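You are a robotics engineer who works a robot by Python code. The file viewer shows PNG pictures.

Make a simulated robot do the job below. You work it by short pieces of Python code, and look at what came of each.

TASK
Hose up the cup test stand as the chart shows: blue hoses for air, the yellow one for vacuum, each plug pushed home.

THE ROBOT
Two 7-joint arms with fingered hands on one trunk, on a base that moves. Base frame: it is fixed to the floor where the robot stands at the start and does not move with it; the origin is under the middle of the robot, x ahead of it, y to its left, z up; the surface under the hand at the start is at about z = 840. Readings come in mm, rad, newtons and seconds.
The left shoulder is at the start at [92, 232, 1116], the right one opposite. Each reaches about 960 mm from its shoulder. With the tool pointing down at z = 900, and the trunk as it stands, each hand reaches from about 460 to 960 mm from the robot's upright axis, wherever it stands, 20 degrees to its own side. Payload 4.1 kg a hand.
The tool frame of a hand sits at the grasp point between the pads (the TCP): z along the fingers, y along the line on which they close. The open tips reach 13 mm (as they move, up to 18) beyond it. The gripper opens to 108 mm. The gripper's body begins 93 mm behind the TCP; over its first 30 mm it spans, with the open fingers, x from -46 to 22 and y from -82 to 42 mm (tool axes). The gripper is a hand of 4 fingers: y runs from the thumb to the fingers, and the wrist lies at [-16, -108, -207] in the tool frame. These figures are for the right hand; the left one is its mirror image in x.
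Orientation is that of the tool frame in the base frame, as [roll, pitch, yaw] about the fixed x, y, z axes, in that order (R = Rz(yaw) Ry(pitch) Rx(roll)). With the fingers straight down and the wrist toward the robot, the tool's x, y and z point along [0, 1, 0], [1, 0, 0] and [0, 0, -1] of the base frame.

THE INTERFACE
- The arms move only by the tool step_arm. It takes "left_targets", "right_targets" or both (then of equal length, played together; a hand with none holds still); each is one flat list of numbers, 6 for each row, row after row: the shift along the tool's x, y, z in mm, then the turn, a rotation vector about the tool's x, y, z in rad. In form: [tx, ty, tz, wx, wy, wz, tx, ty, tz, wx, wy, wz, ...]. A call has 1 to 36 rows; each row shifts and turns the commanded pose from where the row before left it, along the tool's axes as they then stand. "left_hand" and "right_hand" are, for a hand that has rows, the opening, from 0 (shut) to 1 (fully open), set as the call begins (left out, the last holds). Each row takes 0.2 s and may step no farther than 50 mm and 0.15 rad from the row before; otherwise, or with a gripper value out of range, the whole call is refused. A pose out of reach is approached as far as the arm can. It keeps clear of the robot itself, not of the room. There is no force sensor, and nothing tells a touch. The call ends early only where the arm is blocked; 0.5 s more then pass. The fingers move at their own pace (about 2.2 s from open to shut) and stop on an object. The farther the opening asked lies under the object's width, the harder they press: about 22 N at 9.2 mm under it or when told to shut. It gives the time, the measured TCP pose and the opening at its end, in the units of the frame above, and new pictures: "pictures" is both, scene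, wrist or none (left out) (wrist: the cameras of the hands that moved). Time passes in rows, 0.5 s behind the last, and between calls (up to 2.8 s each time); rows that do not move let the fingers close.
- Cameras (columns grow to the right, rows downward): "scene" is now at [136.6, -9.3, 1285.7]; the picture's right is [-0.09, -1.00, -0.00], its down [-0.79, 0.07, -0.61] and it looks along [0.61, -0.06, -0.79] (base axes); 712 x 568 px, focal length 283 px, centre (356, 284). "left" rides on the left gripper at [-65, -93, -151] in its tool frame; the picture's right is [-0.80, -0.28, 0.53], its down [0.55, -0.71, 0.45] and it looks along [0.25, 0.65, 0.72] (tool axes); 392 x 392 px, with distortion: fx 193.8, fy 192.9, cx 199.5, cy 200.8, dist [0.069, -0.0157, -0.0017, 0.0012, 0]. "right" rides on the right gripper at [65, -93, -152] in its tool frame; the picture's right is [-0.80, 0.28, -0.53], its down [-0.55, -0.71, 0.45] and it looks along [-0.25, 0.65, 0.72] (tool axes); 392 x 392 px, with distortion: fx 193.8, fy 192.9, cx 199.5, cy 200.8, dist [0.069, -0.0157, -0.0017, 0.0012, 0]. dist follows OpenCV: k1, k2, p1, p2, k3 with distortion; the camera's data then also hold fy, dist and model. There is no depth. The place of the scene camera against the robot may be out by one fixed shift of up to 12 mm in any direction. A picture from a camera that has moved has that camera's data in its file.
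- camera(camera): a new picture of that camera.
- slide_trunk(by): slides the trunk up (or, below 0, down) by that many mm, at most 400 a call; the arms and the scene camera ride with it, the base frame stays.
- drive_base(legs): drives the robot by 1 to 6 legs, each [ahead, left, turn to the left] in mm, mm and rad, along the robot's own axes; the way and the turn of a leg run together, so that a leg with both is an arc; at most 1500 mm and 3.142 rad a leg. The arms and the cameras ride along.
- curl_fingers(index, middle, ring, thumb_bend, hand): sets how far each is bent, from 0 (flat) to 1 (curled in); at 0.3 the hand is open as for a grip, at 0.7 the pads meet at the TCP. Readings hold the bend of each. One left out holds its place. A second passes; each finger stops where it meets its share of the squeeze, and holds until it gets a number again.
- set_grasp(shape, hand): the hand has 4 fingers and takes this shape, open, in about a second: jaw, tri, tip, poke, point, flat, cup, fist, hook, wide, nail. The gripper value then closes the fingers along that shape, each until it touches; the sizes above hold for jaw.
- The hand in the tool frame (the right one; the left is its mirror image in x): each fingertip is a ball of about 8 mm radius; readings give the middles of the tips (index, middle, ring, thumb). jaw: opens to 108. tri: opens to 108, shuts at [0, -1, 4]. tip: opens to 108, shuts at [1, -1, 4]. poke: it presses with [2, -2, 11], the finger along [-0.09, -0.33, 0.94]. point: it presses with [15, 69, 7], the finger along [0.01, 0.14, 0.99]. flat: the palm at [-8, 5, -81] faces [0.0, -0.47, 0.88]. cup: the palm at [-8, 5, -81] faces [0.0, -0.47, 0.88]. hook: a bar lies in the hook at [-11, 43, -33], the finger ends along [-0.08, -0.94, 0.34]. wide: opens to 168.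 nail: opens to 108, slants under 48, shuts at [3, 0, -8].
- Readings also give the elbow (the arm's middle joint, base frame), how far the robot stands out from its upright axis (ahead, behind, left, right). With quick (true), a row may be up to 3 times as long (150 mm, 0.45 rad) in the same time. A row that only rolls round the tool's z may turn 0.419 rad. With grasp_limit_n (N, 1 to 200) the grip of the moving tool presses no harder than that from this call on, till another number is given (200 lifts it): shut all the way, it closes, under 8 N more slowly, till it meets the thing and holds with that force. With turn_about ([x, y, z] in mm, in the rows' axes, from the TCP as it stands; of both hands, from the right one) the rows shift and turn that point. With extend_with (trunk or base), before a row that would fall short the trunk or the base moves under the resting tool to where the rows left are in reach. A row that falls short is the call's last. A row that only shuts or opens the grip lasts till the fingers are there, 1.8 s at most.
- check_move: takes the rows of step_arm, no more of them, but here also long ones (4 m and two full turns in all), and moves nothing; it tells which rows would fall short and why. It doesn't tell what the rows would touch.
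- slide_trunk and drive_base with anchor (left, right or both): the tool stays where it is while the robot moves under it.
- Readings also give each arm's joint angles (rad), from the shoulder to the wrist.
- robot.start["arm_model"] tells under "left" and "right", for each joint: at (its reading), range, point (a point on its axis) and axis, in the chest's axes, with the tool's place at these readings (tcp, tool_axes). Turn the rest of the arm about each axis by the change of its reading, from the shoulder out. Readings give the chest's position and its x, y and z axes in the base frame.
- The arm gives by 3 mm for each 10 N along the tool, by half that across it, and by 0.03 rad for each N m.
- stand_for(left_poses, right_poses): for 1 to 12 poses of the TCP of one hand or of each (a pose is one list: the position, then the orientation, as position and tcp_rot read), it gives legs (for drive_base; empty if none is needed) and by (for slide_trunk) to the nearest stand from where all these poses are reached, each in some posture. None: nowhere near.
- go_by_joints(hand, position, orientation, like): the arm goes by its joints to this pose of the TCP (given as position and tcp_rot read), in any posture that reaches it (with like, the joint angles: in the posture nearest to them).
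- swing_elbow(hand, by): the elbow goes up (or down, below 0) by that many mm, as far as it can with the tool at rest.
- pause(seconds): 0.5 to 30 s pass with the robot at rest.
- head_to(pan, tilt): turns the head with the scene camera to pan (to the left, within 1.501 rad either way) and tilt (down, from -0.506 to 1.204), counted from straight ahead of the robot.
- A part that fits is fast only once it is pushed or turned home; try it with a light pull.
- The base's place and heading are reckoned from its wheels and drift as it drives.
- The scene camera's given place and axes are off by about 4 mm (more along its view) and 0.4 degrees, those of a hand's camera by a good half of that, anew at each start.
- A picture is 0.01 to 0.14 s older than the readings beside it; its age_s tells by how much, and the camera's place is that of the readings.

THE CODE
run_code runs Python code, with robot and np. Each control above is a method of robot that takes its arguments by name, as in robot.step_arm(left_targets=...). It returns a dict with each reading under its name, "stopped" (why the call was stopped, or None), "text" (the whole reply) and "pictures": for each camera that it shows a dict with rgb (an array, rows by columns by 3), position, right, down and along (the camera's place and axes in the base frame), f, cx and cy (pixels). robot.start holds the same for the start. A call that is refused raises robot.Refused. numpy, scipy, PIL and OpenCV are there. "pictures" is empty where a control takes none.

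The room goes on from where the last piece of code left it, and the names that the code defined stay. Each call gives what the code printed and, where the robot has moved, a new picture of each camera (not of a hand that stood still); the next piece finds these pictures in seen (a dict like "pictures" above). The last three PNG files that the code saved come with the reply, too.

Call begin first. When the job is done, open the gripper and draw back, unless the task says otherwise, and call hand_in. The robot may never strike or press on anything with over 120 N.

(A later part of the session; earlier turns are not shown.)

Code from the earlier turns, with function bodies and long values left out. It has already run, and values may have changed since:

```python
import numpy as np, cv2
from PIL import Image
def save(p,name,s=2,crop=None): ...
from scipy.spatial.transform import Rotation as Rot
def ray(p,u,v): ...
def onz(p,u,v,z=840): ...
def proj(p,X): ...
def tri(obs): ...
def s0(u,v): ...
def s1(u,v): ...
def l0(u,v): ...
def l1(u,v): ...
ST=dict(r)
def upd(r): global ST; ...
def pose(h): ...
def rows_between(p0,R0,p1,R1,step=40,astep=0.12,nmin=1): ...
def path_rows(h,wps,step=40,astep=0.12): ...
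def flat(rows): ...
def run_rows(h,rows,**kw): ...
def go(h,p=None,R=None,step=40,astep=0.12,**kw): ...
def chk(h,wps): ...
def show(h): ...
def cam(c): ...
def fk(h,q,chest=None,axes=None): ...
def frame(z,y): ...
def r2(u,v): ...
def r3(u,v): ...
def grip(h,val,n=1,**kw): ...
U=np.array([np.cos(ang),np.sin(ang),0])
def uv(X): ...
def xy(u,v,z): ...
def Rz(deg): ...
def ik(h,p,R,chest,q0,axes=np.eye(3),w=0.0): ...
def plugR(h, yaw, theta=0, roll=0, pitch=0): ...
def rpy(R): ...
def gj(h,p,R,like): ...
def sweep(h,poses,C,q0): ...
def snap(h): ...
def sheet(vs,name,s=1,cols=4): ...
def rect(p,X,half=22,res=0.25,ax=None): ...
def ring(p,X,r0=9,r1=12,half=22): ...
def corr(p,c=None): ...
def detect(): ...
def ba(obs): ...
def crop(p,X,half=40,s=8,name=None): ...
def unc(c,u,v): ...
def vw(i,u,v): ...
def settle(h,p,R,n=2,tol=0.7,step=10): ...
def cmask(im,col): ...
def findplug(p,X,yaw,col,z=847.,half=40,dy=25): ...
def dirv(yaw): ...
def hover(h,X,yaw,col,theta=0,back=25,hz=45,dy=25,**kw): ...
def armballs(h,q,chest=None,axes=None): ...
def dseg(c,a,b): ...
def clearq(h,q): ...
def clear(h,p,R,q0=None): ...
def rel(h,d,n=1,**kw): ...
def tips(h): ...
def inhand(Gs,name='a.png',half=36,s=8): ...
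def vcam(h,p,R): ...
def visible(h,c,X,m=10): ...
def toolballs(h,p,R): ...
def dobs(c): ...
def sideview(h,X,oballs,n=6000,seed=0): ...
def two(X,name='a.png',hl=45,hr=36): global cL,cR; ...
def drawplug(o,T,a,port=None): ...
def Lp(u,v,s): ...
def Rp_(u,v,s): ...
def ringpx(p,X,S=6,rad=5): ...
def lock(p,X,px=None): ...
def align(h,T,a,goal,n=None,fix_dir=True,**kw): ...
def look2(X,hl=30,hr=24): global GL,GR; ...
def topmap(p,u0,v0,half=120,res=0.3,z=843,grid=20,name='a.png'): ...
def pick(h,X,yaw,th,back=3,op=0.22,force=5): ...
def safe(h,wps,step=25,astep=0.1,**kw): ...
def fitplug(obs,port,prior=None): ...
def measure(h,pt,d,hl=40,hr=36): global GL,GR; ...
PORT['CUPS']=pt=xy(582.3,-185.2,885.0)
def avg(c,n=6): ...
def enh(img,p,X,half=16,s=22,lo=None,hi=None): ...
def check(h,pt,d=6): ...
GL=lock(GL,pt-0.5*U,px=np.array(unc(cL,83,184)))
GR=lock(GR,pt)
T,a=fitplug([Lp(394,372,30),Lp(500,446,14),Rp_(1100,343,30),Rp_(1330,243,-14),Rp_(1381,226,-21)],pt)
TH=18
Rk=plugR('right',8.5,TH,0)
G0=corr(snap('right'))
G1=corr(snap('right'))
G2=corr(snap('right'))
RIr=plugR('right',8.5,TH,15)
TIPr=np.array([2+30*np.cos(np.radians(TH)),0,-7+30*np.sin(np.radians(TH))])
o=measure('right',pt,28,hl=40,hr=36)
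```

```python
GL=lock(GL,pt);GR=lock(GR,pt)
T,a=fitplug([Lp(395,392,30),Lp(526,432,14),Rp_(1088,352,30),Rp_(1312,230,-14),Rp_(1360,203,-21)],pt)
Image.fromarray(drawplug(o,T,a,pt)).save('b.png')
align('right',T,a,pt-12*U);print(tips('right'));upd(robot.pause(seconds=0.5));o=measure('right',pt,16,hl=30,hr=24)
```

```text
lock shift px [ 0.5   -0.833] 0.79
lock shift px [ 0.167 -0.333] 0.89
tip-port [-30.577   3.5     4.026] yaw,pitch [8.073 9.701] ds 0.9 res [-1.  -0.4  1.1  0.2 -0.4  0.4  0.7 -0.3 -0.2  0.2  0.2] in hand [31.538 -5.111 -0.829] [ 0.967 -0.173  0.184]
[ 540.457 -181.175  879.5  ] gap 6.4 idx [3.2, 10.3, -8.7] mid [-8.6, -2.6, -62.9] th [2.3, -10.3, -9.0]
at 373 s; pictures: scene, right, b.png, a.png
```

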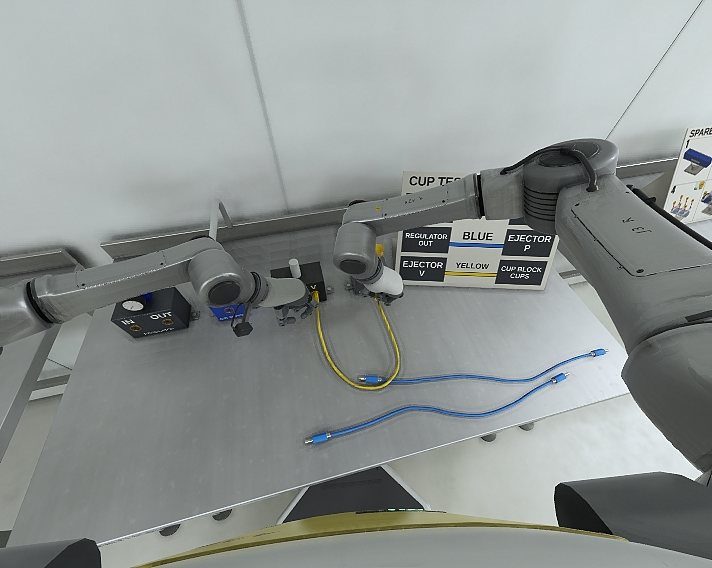

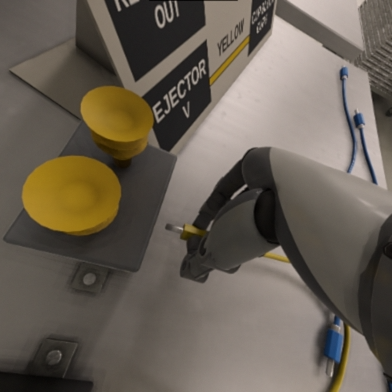

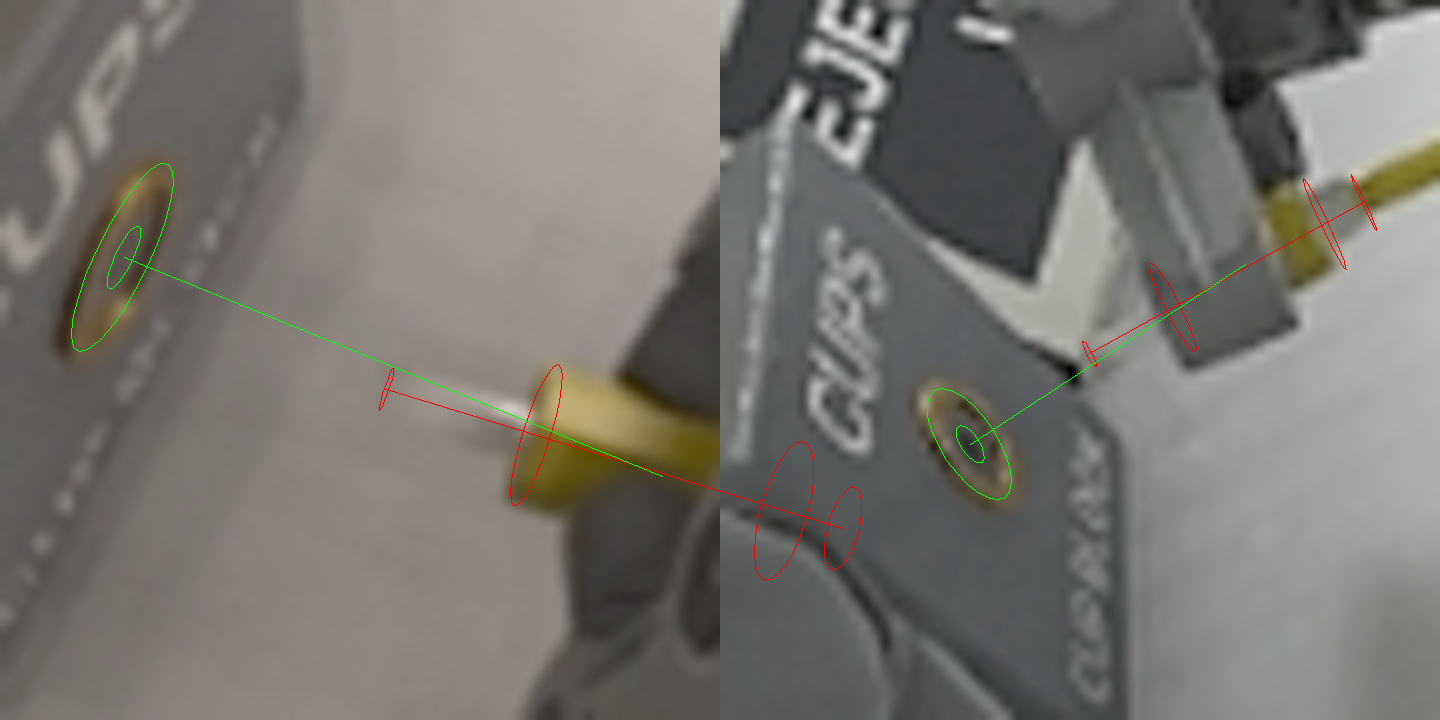

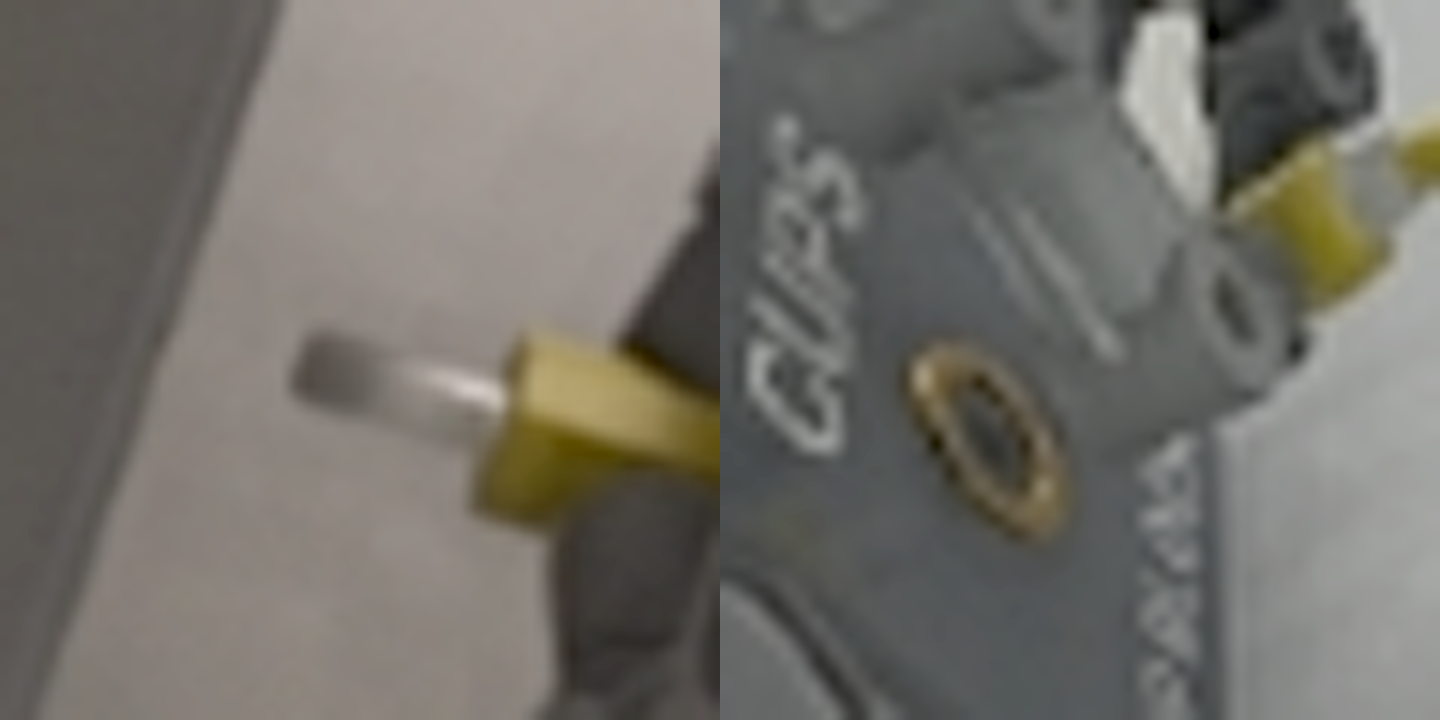

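```python
print(unc(cL,295,365))
rel('right',xy(-22,0,0),n=4);upd(robot.pause(seconds=0.5));print(tips('right'));o=measure('right',pt,32,hl=36,hr=30);print(cL,cR)
```

```text
(165.125, 225.95833333333334)
[ 519.829 -182.541  879.4  ] gap 5.5 idx [3.2, 10.3, -8.7] mid [-8.6, -2.6, -62.9] th [2.8, -12.0, -8.5]
(129, 189, 10) (144, 106, 12)
at 376 s; pictures: scene, right, a.png
```

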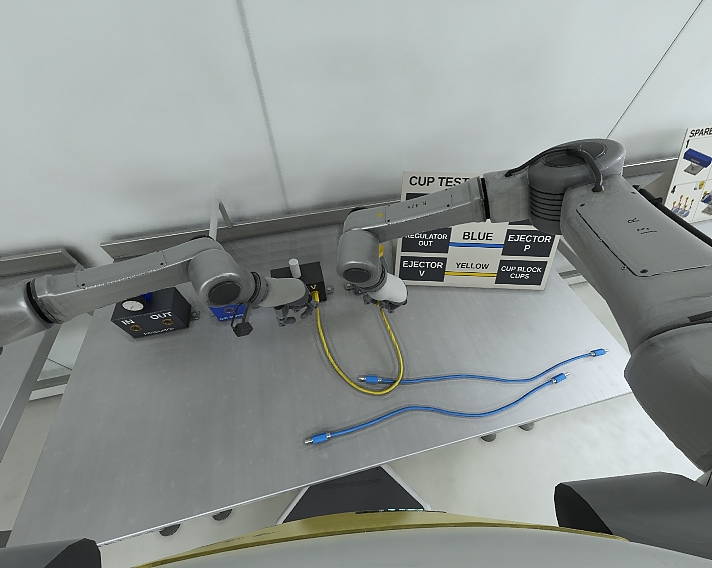

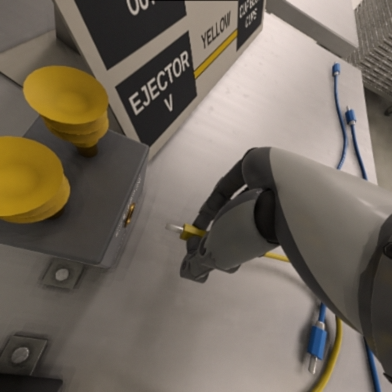

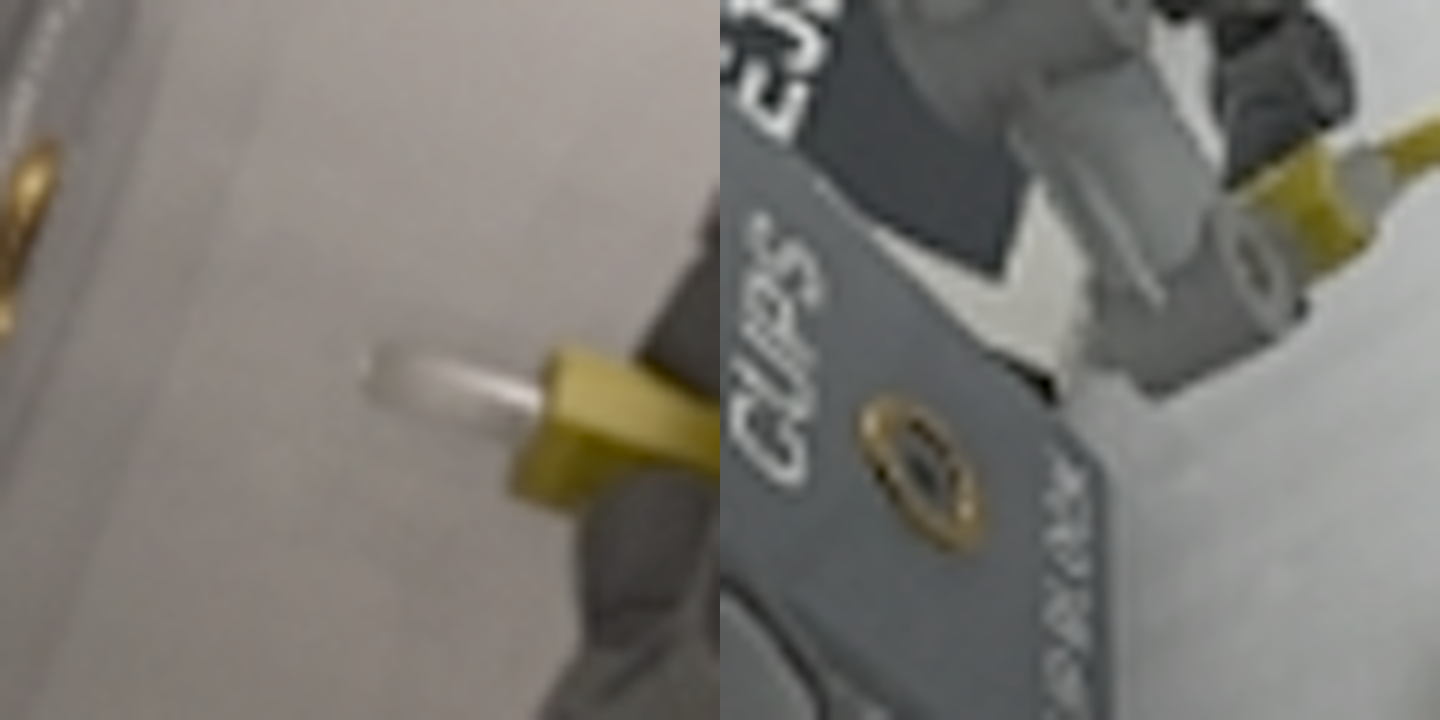

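```python
p,R=pose('right');Tn=p+R@np.array([31.5,-5.1,-0.8]);dR=Rot.from_rotvec(U*np.radians(30)).as_matrix()
pn=Tn-dR@(Tn-p)+4*U;print(clear('right',pn,dR@R),clear('right',pn+38*U,dR@R),chk('right',[(pn,dR@R),(pn+38*U,dR@R)]))
go('right',pn,dR@R,astep=0.06);upd(robot.pause(seconds=0.5));print(tips('right'));o=measure('right',pt,24,hl=36,hr=30);print(cL,cR)
```

```text
([(56, 'palm', 'cups'), (57, 'palm', 'table'), (58, 'cam', 'cups')], np.float64(0.0), np.float64(0.85)) ([(18, 'palm', 'cups'), (24, 'palm', 'cup'), (30, 'palm', 'cups')], np.float64(0.0), np.float64(0.95)) every row is in reach
right fingertips at the last pose, as now bent (base frame): [[583.0, -108.0, 880.0], [567.0, -135.0, 929.0], [548.0, -137.0, 936.0], [583.0, -93.0, 896.0]]
[ 522.473 -180.408  881.1  ] gap 5.8 idx [3.2, 10.3, -8.7] mid [-8.6, -2.6, -62.9] th [2.8, -12.0, -8.5]
(125, 187, 10) (140, 108, 12)
at 381 s; pictures: scene, right, a.png
```

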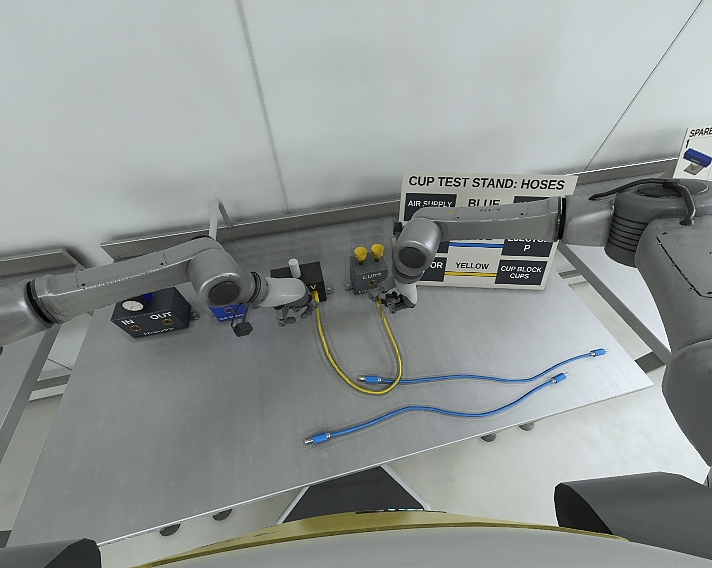

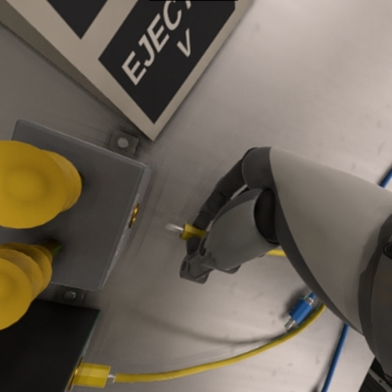

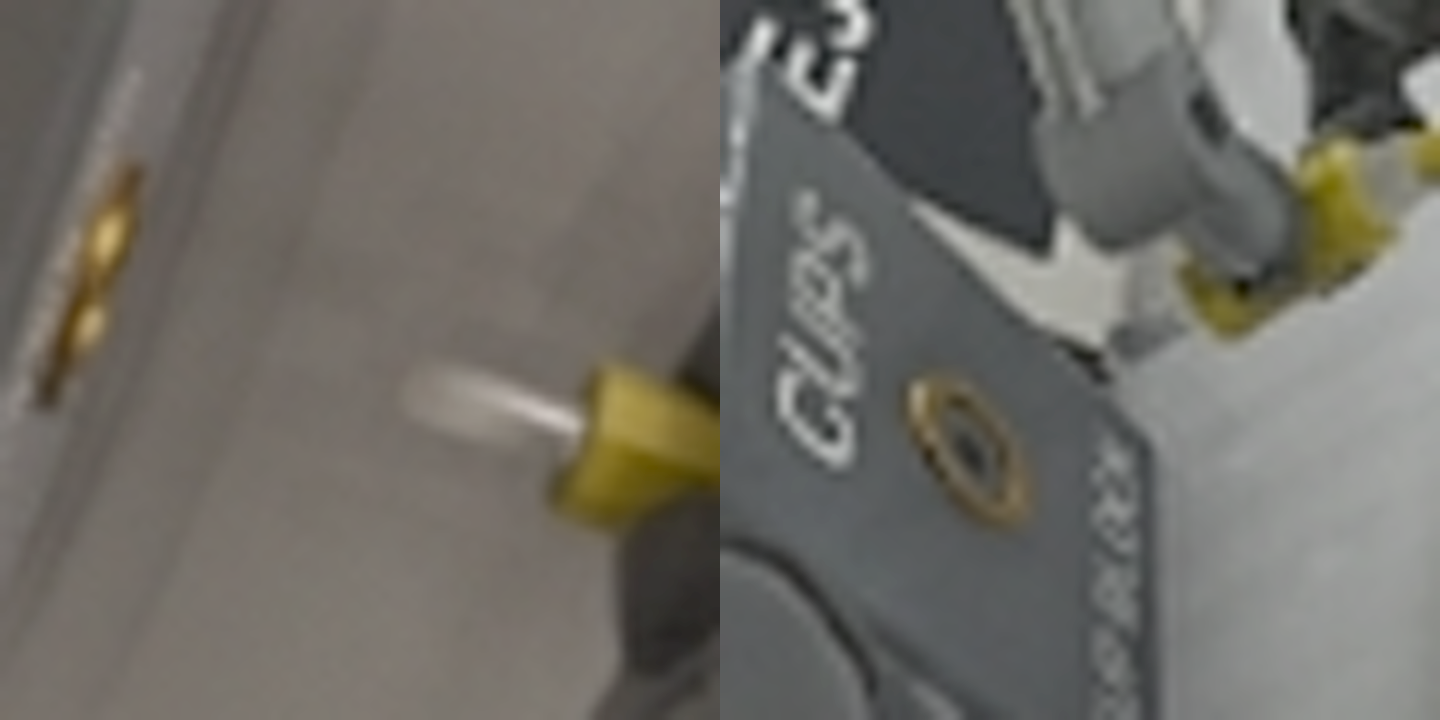

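```python
GL=lock(GL,pt-0.5*U,px=np.array(unc(cL,88,286)));GR=lock(GR,pt);BG=avg('left',4)
T,a=fitplug([Lp(405,390,30),Lp(580,441,14),Rp_(1112,352,30),Rp_(1205,292,14),Rp_(1360,195,-14),Rp_(1412,166,-21)],pt)
Image.fromarray(drawplug(o,T,a,pt)).save('b.png')
rel('right',pt-5*U-T,n=5);print(tips('right'));cc=check('right',pt,5)
```

```text
lock shift px [-2.162 -0.309] 1
lock shift px [ 0.167 -0.333] 0.9
tip-port [-29.406  -0.043   0.967] yaw,pitch [-0.989  0.875] ds 2.3 res [ 0.4 -0.2 -0.5  0.1 -0.2  0.  -0.4  0.4  0.6 -0.3 -0.  -0.2  0.4] in hand [30.757 -5.023 -1.122] [ 0.973 -0.165  0.162]
[ 546.716 -179.886  881.5  ] gap 6.5 idx [3.2, 10.3, -8.7] mid [-8.6, -2.6, -62.9] th [1.6, -12.7, -8.9]
lock shift px [ 0.167 -0.5  ] 0.86
at 388 s; pictures: scene, right, b.png, a.png
```

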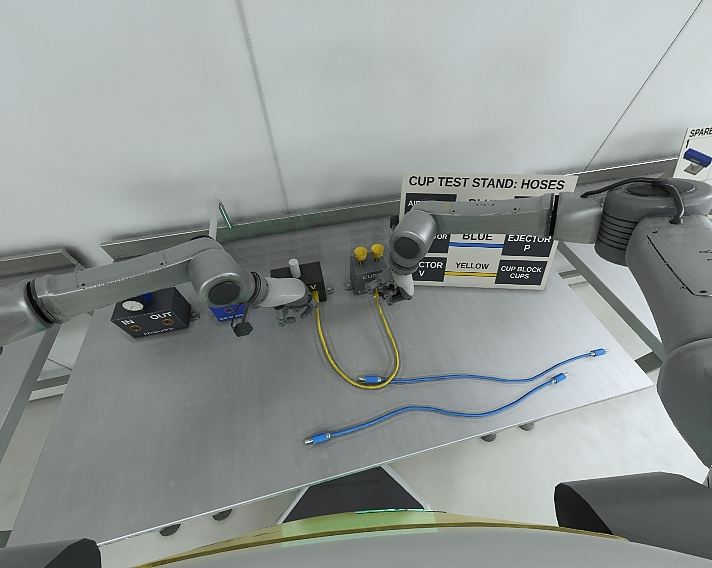

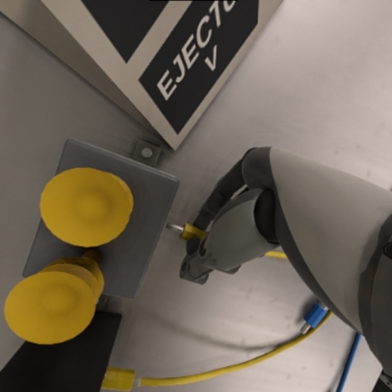

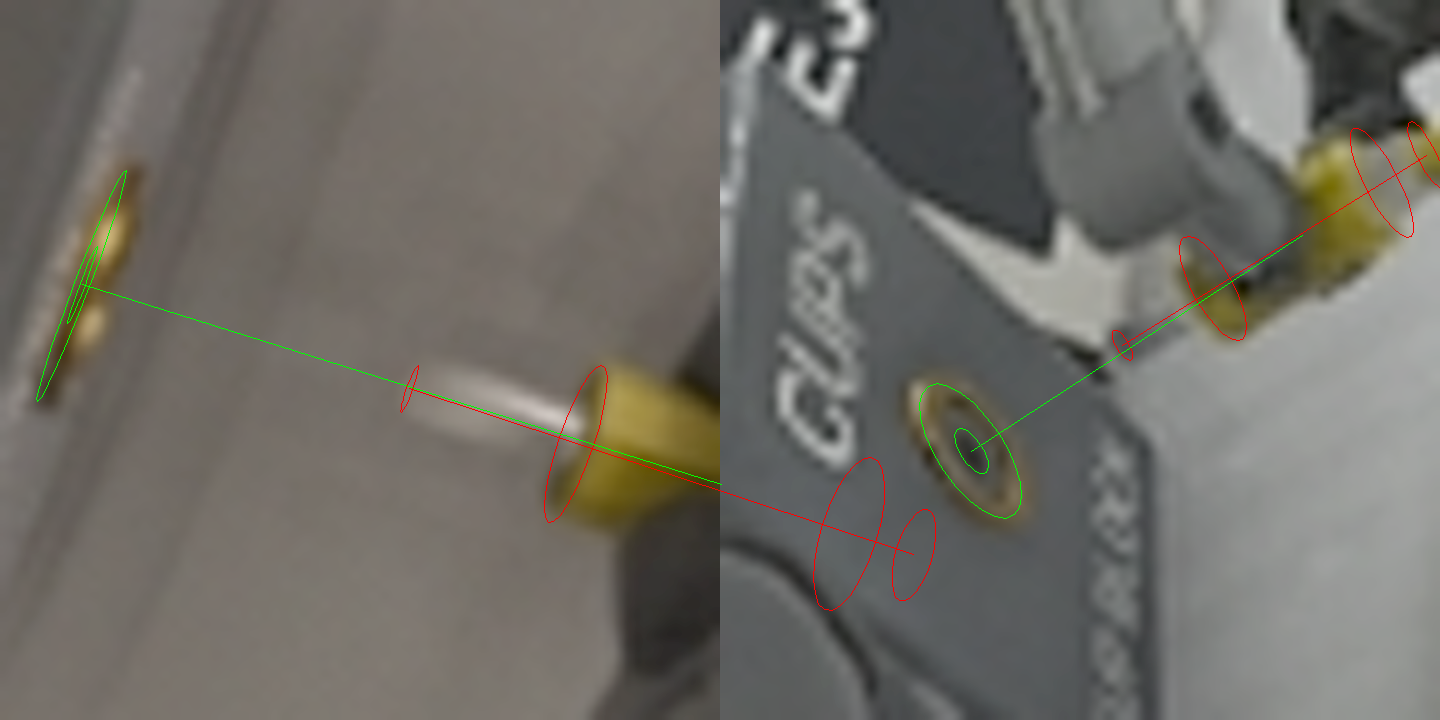

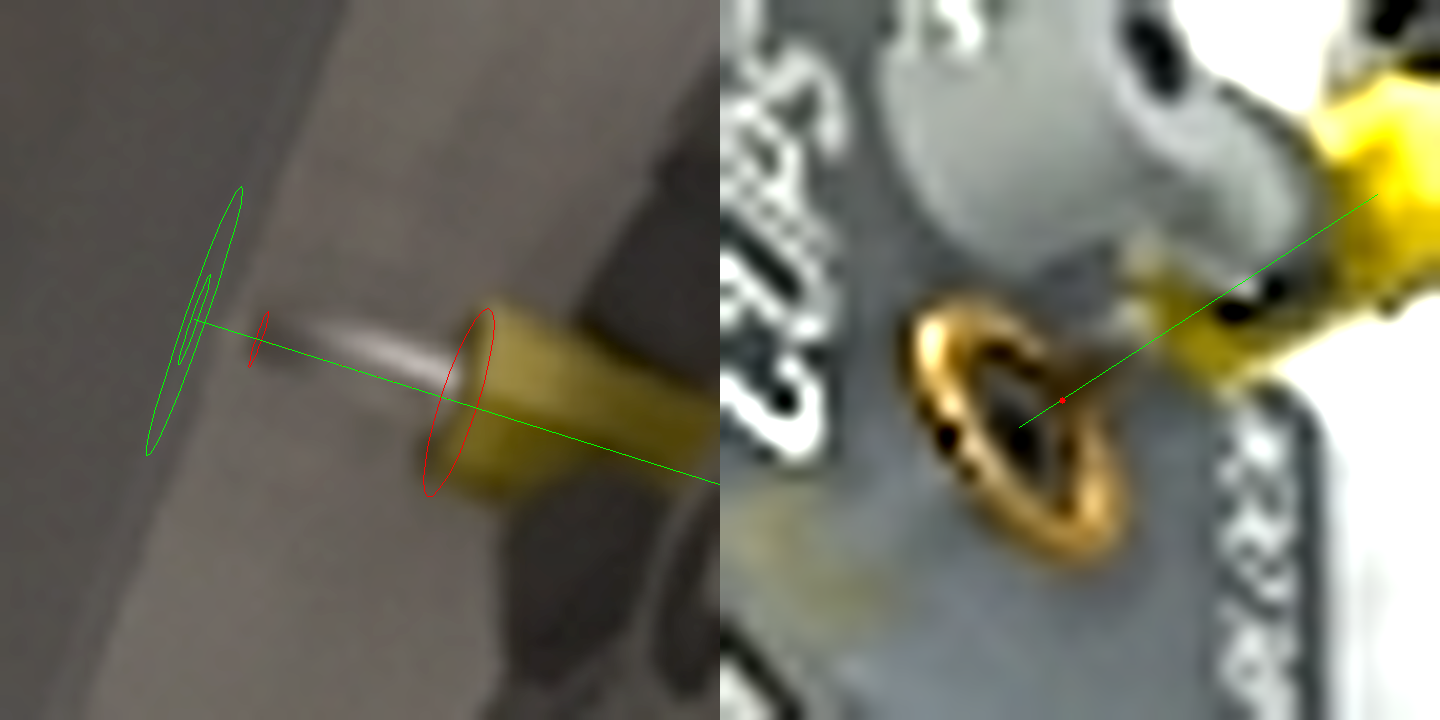

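```python
rel('right',xy(4.5,0,-1.1),n=3);print(tips('right'));cc=check('right',pt,0.5)
```

```text
[ 550.464 -179.839  879.6  ] gap 7.4 idx [2.8, 10.5, -7.4] mid [-8.6, -2.6, -62.9] th [1.6, -12.7, -8.9]
lock shift px [ 0.167 -0.5  ] 0.8
at 392 s; pictures: scene, right, a.png
```

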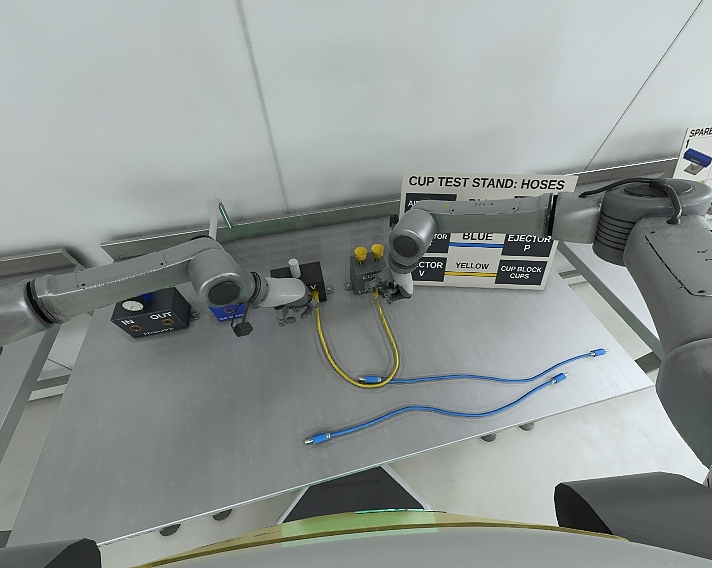

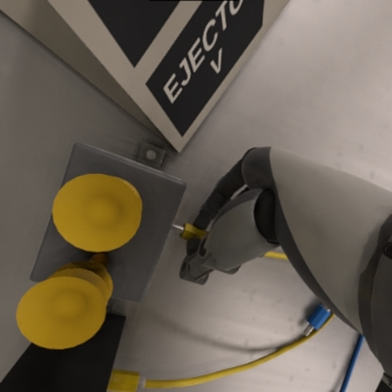

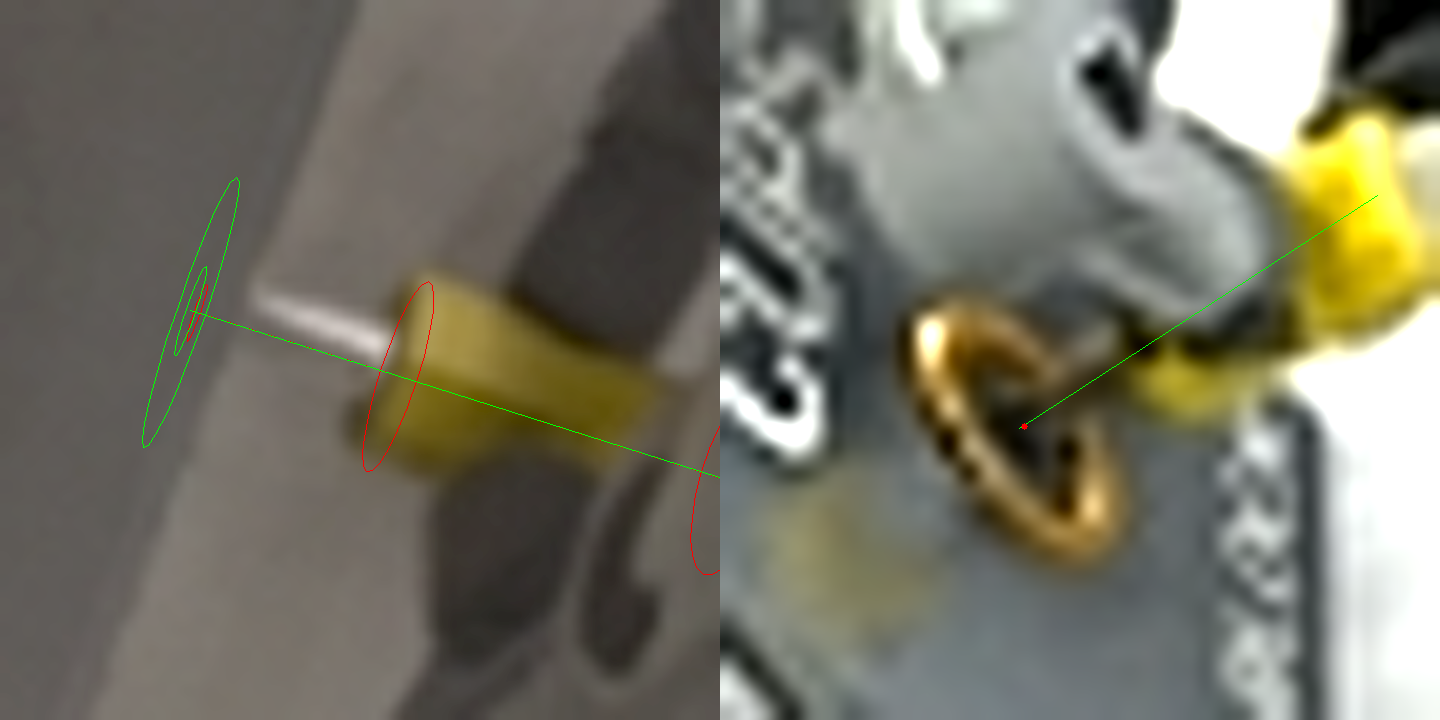

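```python
rel('right',xy(6,0,0),n=4);print(tips('right'));cc=check('right',pt,-5)
```

```text
[ 555.325 -180.465  879.6  ] gap 5.1 idx [3.2, 8.5, -9.7] mid [-8.6, -2.6, -62.9] th [1.7, -10.3, -10.4]
lock shift px [ 0.333 -0.333] 0.78
at 393 s; pictures: scene, right, a.png
```

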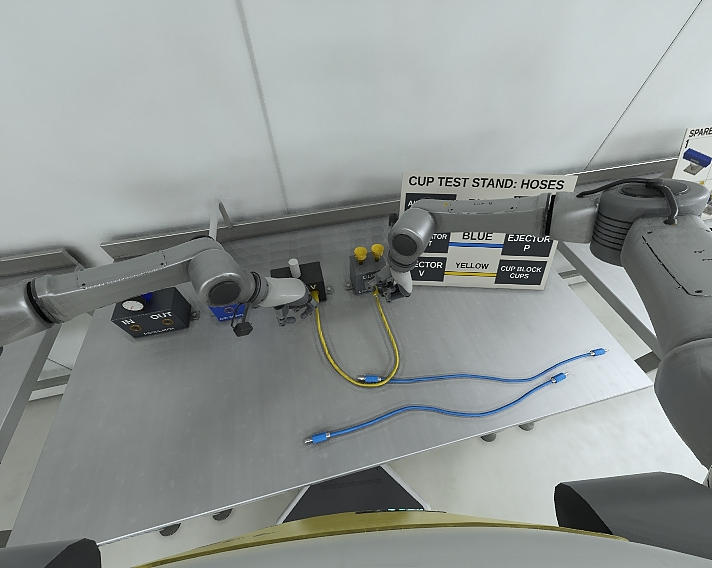

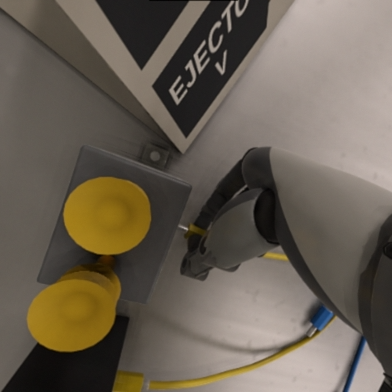

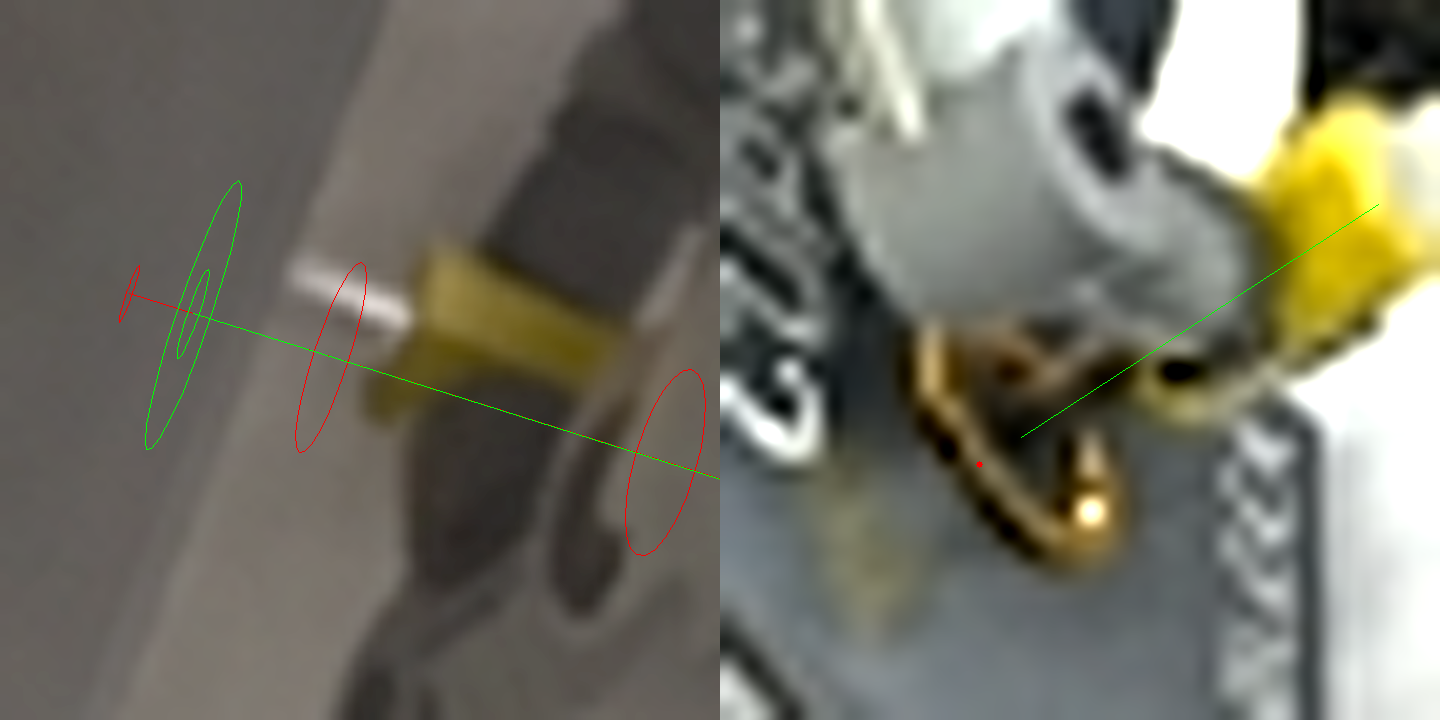

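```python
save(GL,'a.png',6,(110,160,230,320))
cs=[onz(GL,*q,925) for q in((192,186.5),(147,303))];print([uv(c) for c in cs],uv(np.mean(cs,0)))
print(uv(onz(GL,*unc(cL,285,295),885)),uv(onz(GL,*unc(cL,405,338),885)),uv(GL['position']))
im=cv2.resize(np.clip(255*(GL['rgb']/255.)**0.7,0,255).astype(np.uint8)[160:320,110:230],None,fx=7,fy=7,interpolation=cv2.INTER_CUBIC)
box=np.array([xy(584,-185.2+43.5,925),xy(584,-185.2-43.5,925)])
for q in proj(GL,box):cv2.circle(im,(int((q[0]-110+.5)*7),int((q[1]-160+.5)*7)),3,(255,0,0),-1)
Image.fromarray(im).save('a.png')
```

```text
[array([ 583.103, -229.304,  925.   ]), array([ 583.652, -140.398,  925.   ])] [ 583.378 -184.851  925.   ]
[ 576.229 -188.672  885.   ] [ 566.356 -188.302  885.   ] [ 603.831 -233.509 1055.991]
at 393 s; pictures: a.png
```

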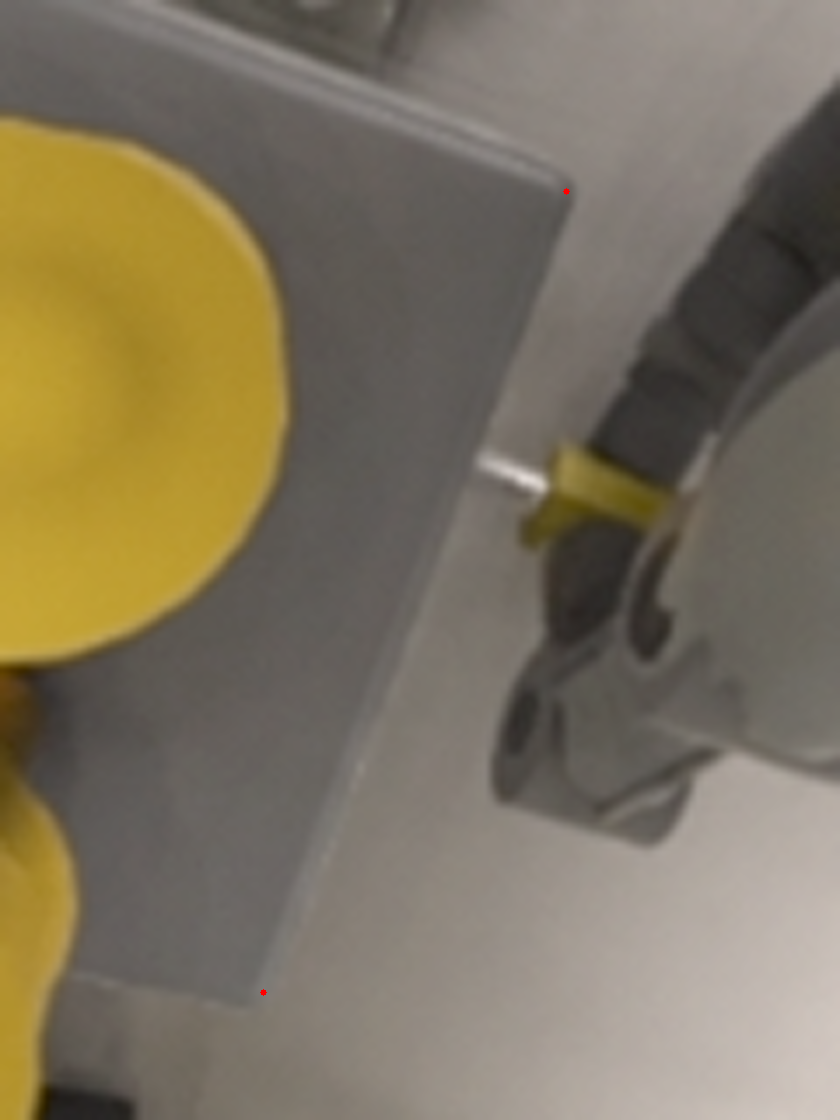

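```python
rel('right',xy(-40,0,0),n=6);print(tips('right'))
go('right',xy(490,-190,865),plugR('right',8.5,10,0),step=10,astep=0.08);print(tips('right'))
go('right',xy(490,-190,840.5),None,step=4)
grip('right',0.22,n=3);rel('right',[0,0,25],n=2)
G=corr(snap('right'));Xa,ya,im=findplug(G,xy(495,-190,847),8.5,'y',dy=35);Image.fromarray(im).save('a.png');print(uv(Xa),ya)
```

```text
[ 518.127 -181.073  881.   ] gap 4.8 idx [2.8, 8.6, -7.6] mid [-8.6, -2.6, -62.9] th [2.1, -10.3, -8.7]
[ 489.813 -189.885  863.9  ] gap 5.2 idx [2.8, 8.6, -7.6] mid [-8.6, -2.6, -62.9] th [2.1, -10.3, -8.7]
[ 477.624 -198.02   847.   ] 22.5
at 402 s; pictures: scene, right, a.png
```

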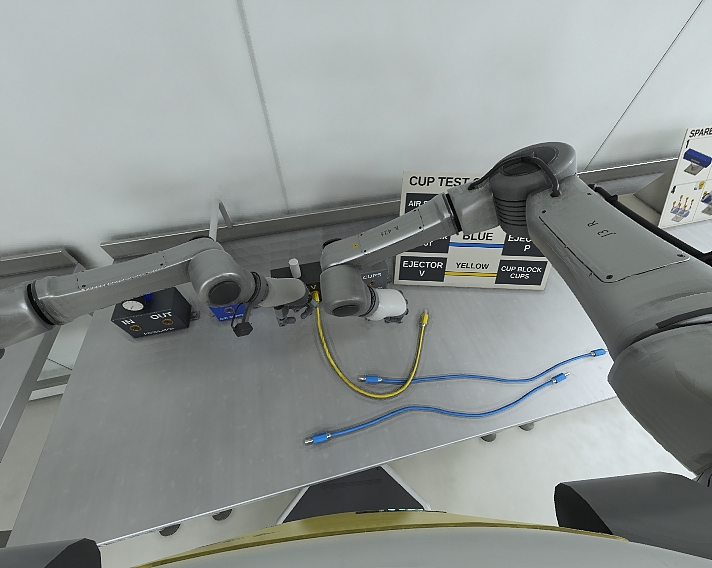

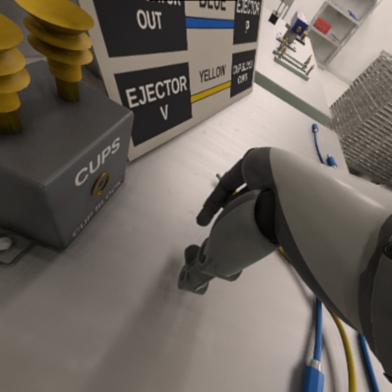

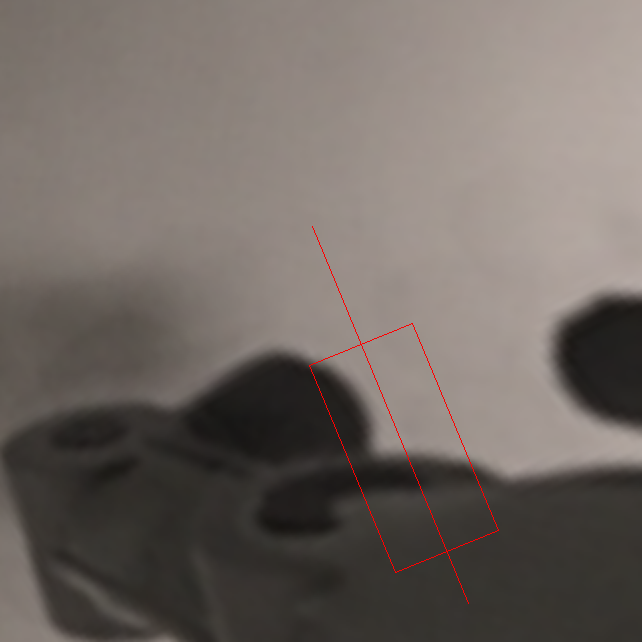

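```python
S8=cam('scene');Xa,ya,im=findplug(S8,onz(S8,424,319,847),-15,'y');print(uv(Xa),ya)
TH=24
rel('right',[0,0,25],n=1)
Xa,ya=hover('right',Xa,ya,'y',theta=TH);print(clearq('right',ST['right_joint angles']))
```

```text
[ 479.234 -290.963  847.   ] 10.0
plug [ 496.167 -285.91   847.   ] -10.0
[(93, 'palm', 'table'), (113, 'palm', 'table'), (142, 'cam', 'cups')]
at 405 s; pictures: scene, right, a.png
```

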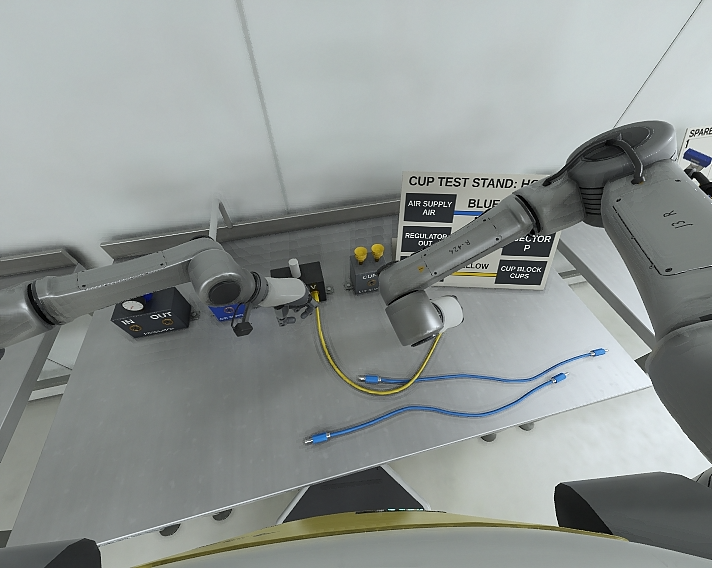

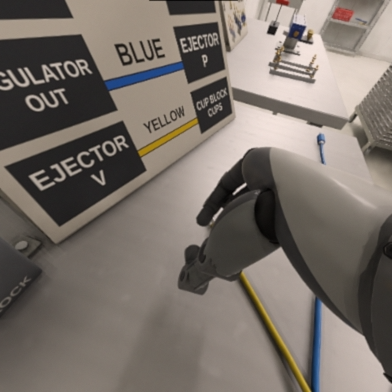

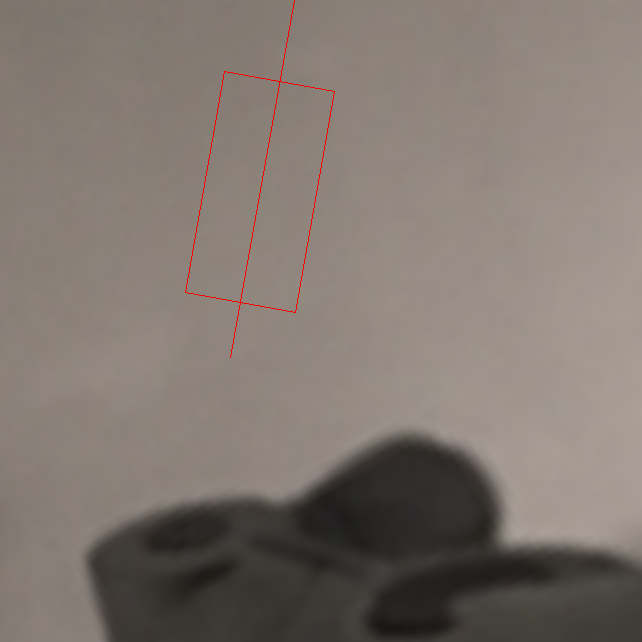

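```python
go('right',xy(395,-355,900),plugR('right',-20,15,0));upd(robot.pause(seconds=1))
G=corr(snap('right'));topmap(G,450,-340,z=847)
```

```text
at 408 s; pictures: scene, right, a.png
```

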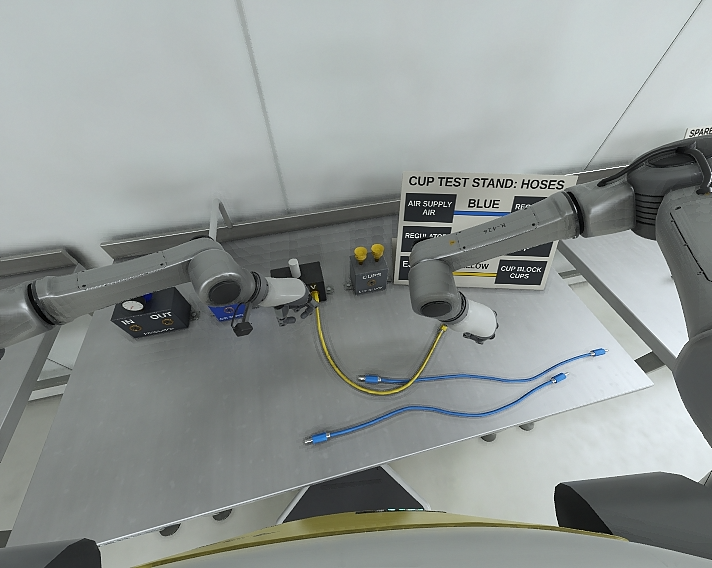

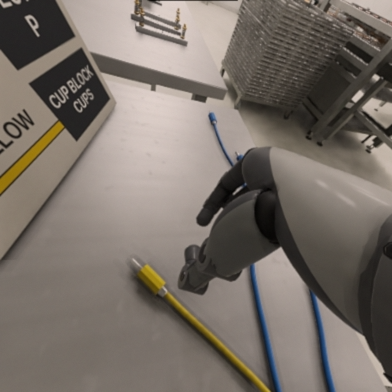

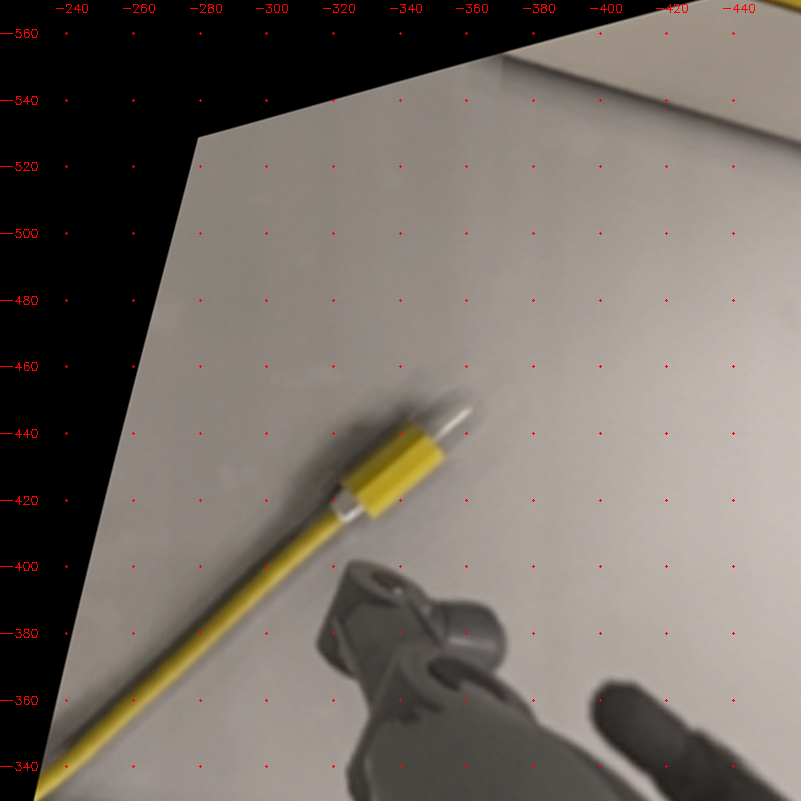

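```python
Xa,ya=hover('right',xy(429,-338,847),-41,'y',theta=TH,back=30,dy=12);print(clearq('right',ST['right_joint angles']))
import shutil;shutil.copy('a.png','b.png')
assert np.linalg.norm(Xa-xy(429,-338,847))<8
pick('right',Xa,ya,TH,back=3)
```

```text
plug [ 429.358 -337.295  847.   ] -42.0
[(90, 'fore', 'cups'), (95, 'palm', 'table'), (113, 'fore', 'cups')]
[ 428.478 -336.228  846.   ] [ 430.239 -335.478  841.3  ] gap 24.6 idx [1.8, 18.7, -7.6] mid [-8.9, -3.9, -50.8] th [1.1, -19.2, -9.4]
[ 429.997 -335.745  840.8  ] gap 11.7 idx [2.4, 13.5, -8.1] mid [-9.9, -3.8, -58.0] th [1.0, -14.1, -9.3]
[ 429.279 -335.133  864.   ] gap 11.3 idx [2.4, 13.5, -8.1] mid [-9.9, -3.8, -58.0] th [1.0, -14.1, -9.3]
at 417 s; pictures: scene, right, b.png, a.png
```

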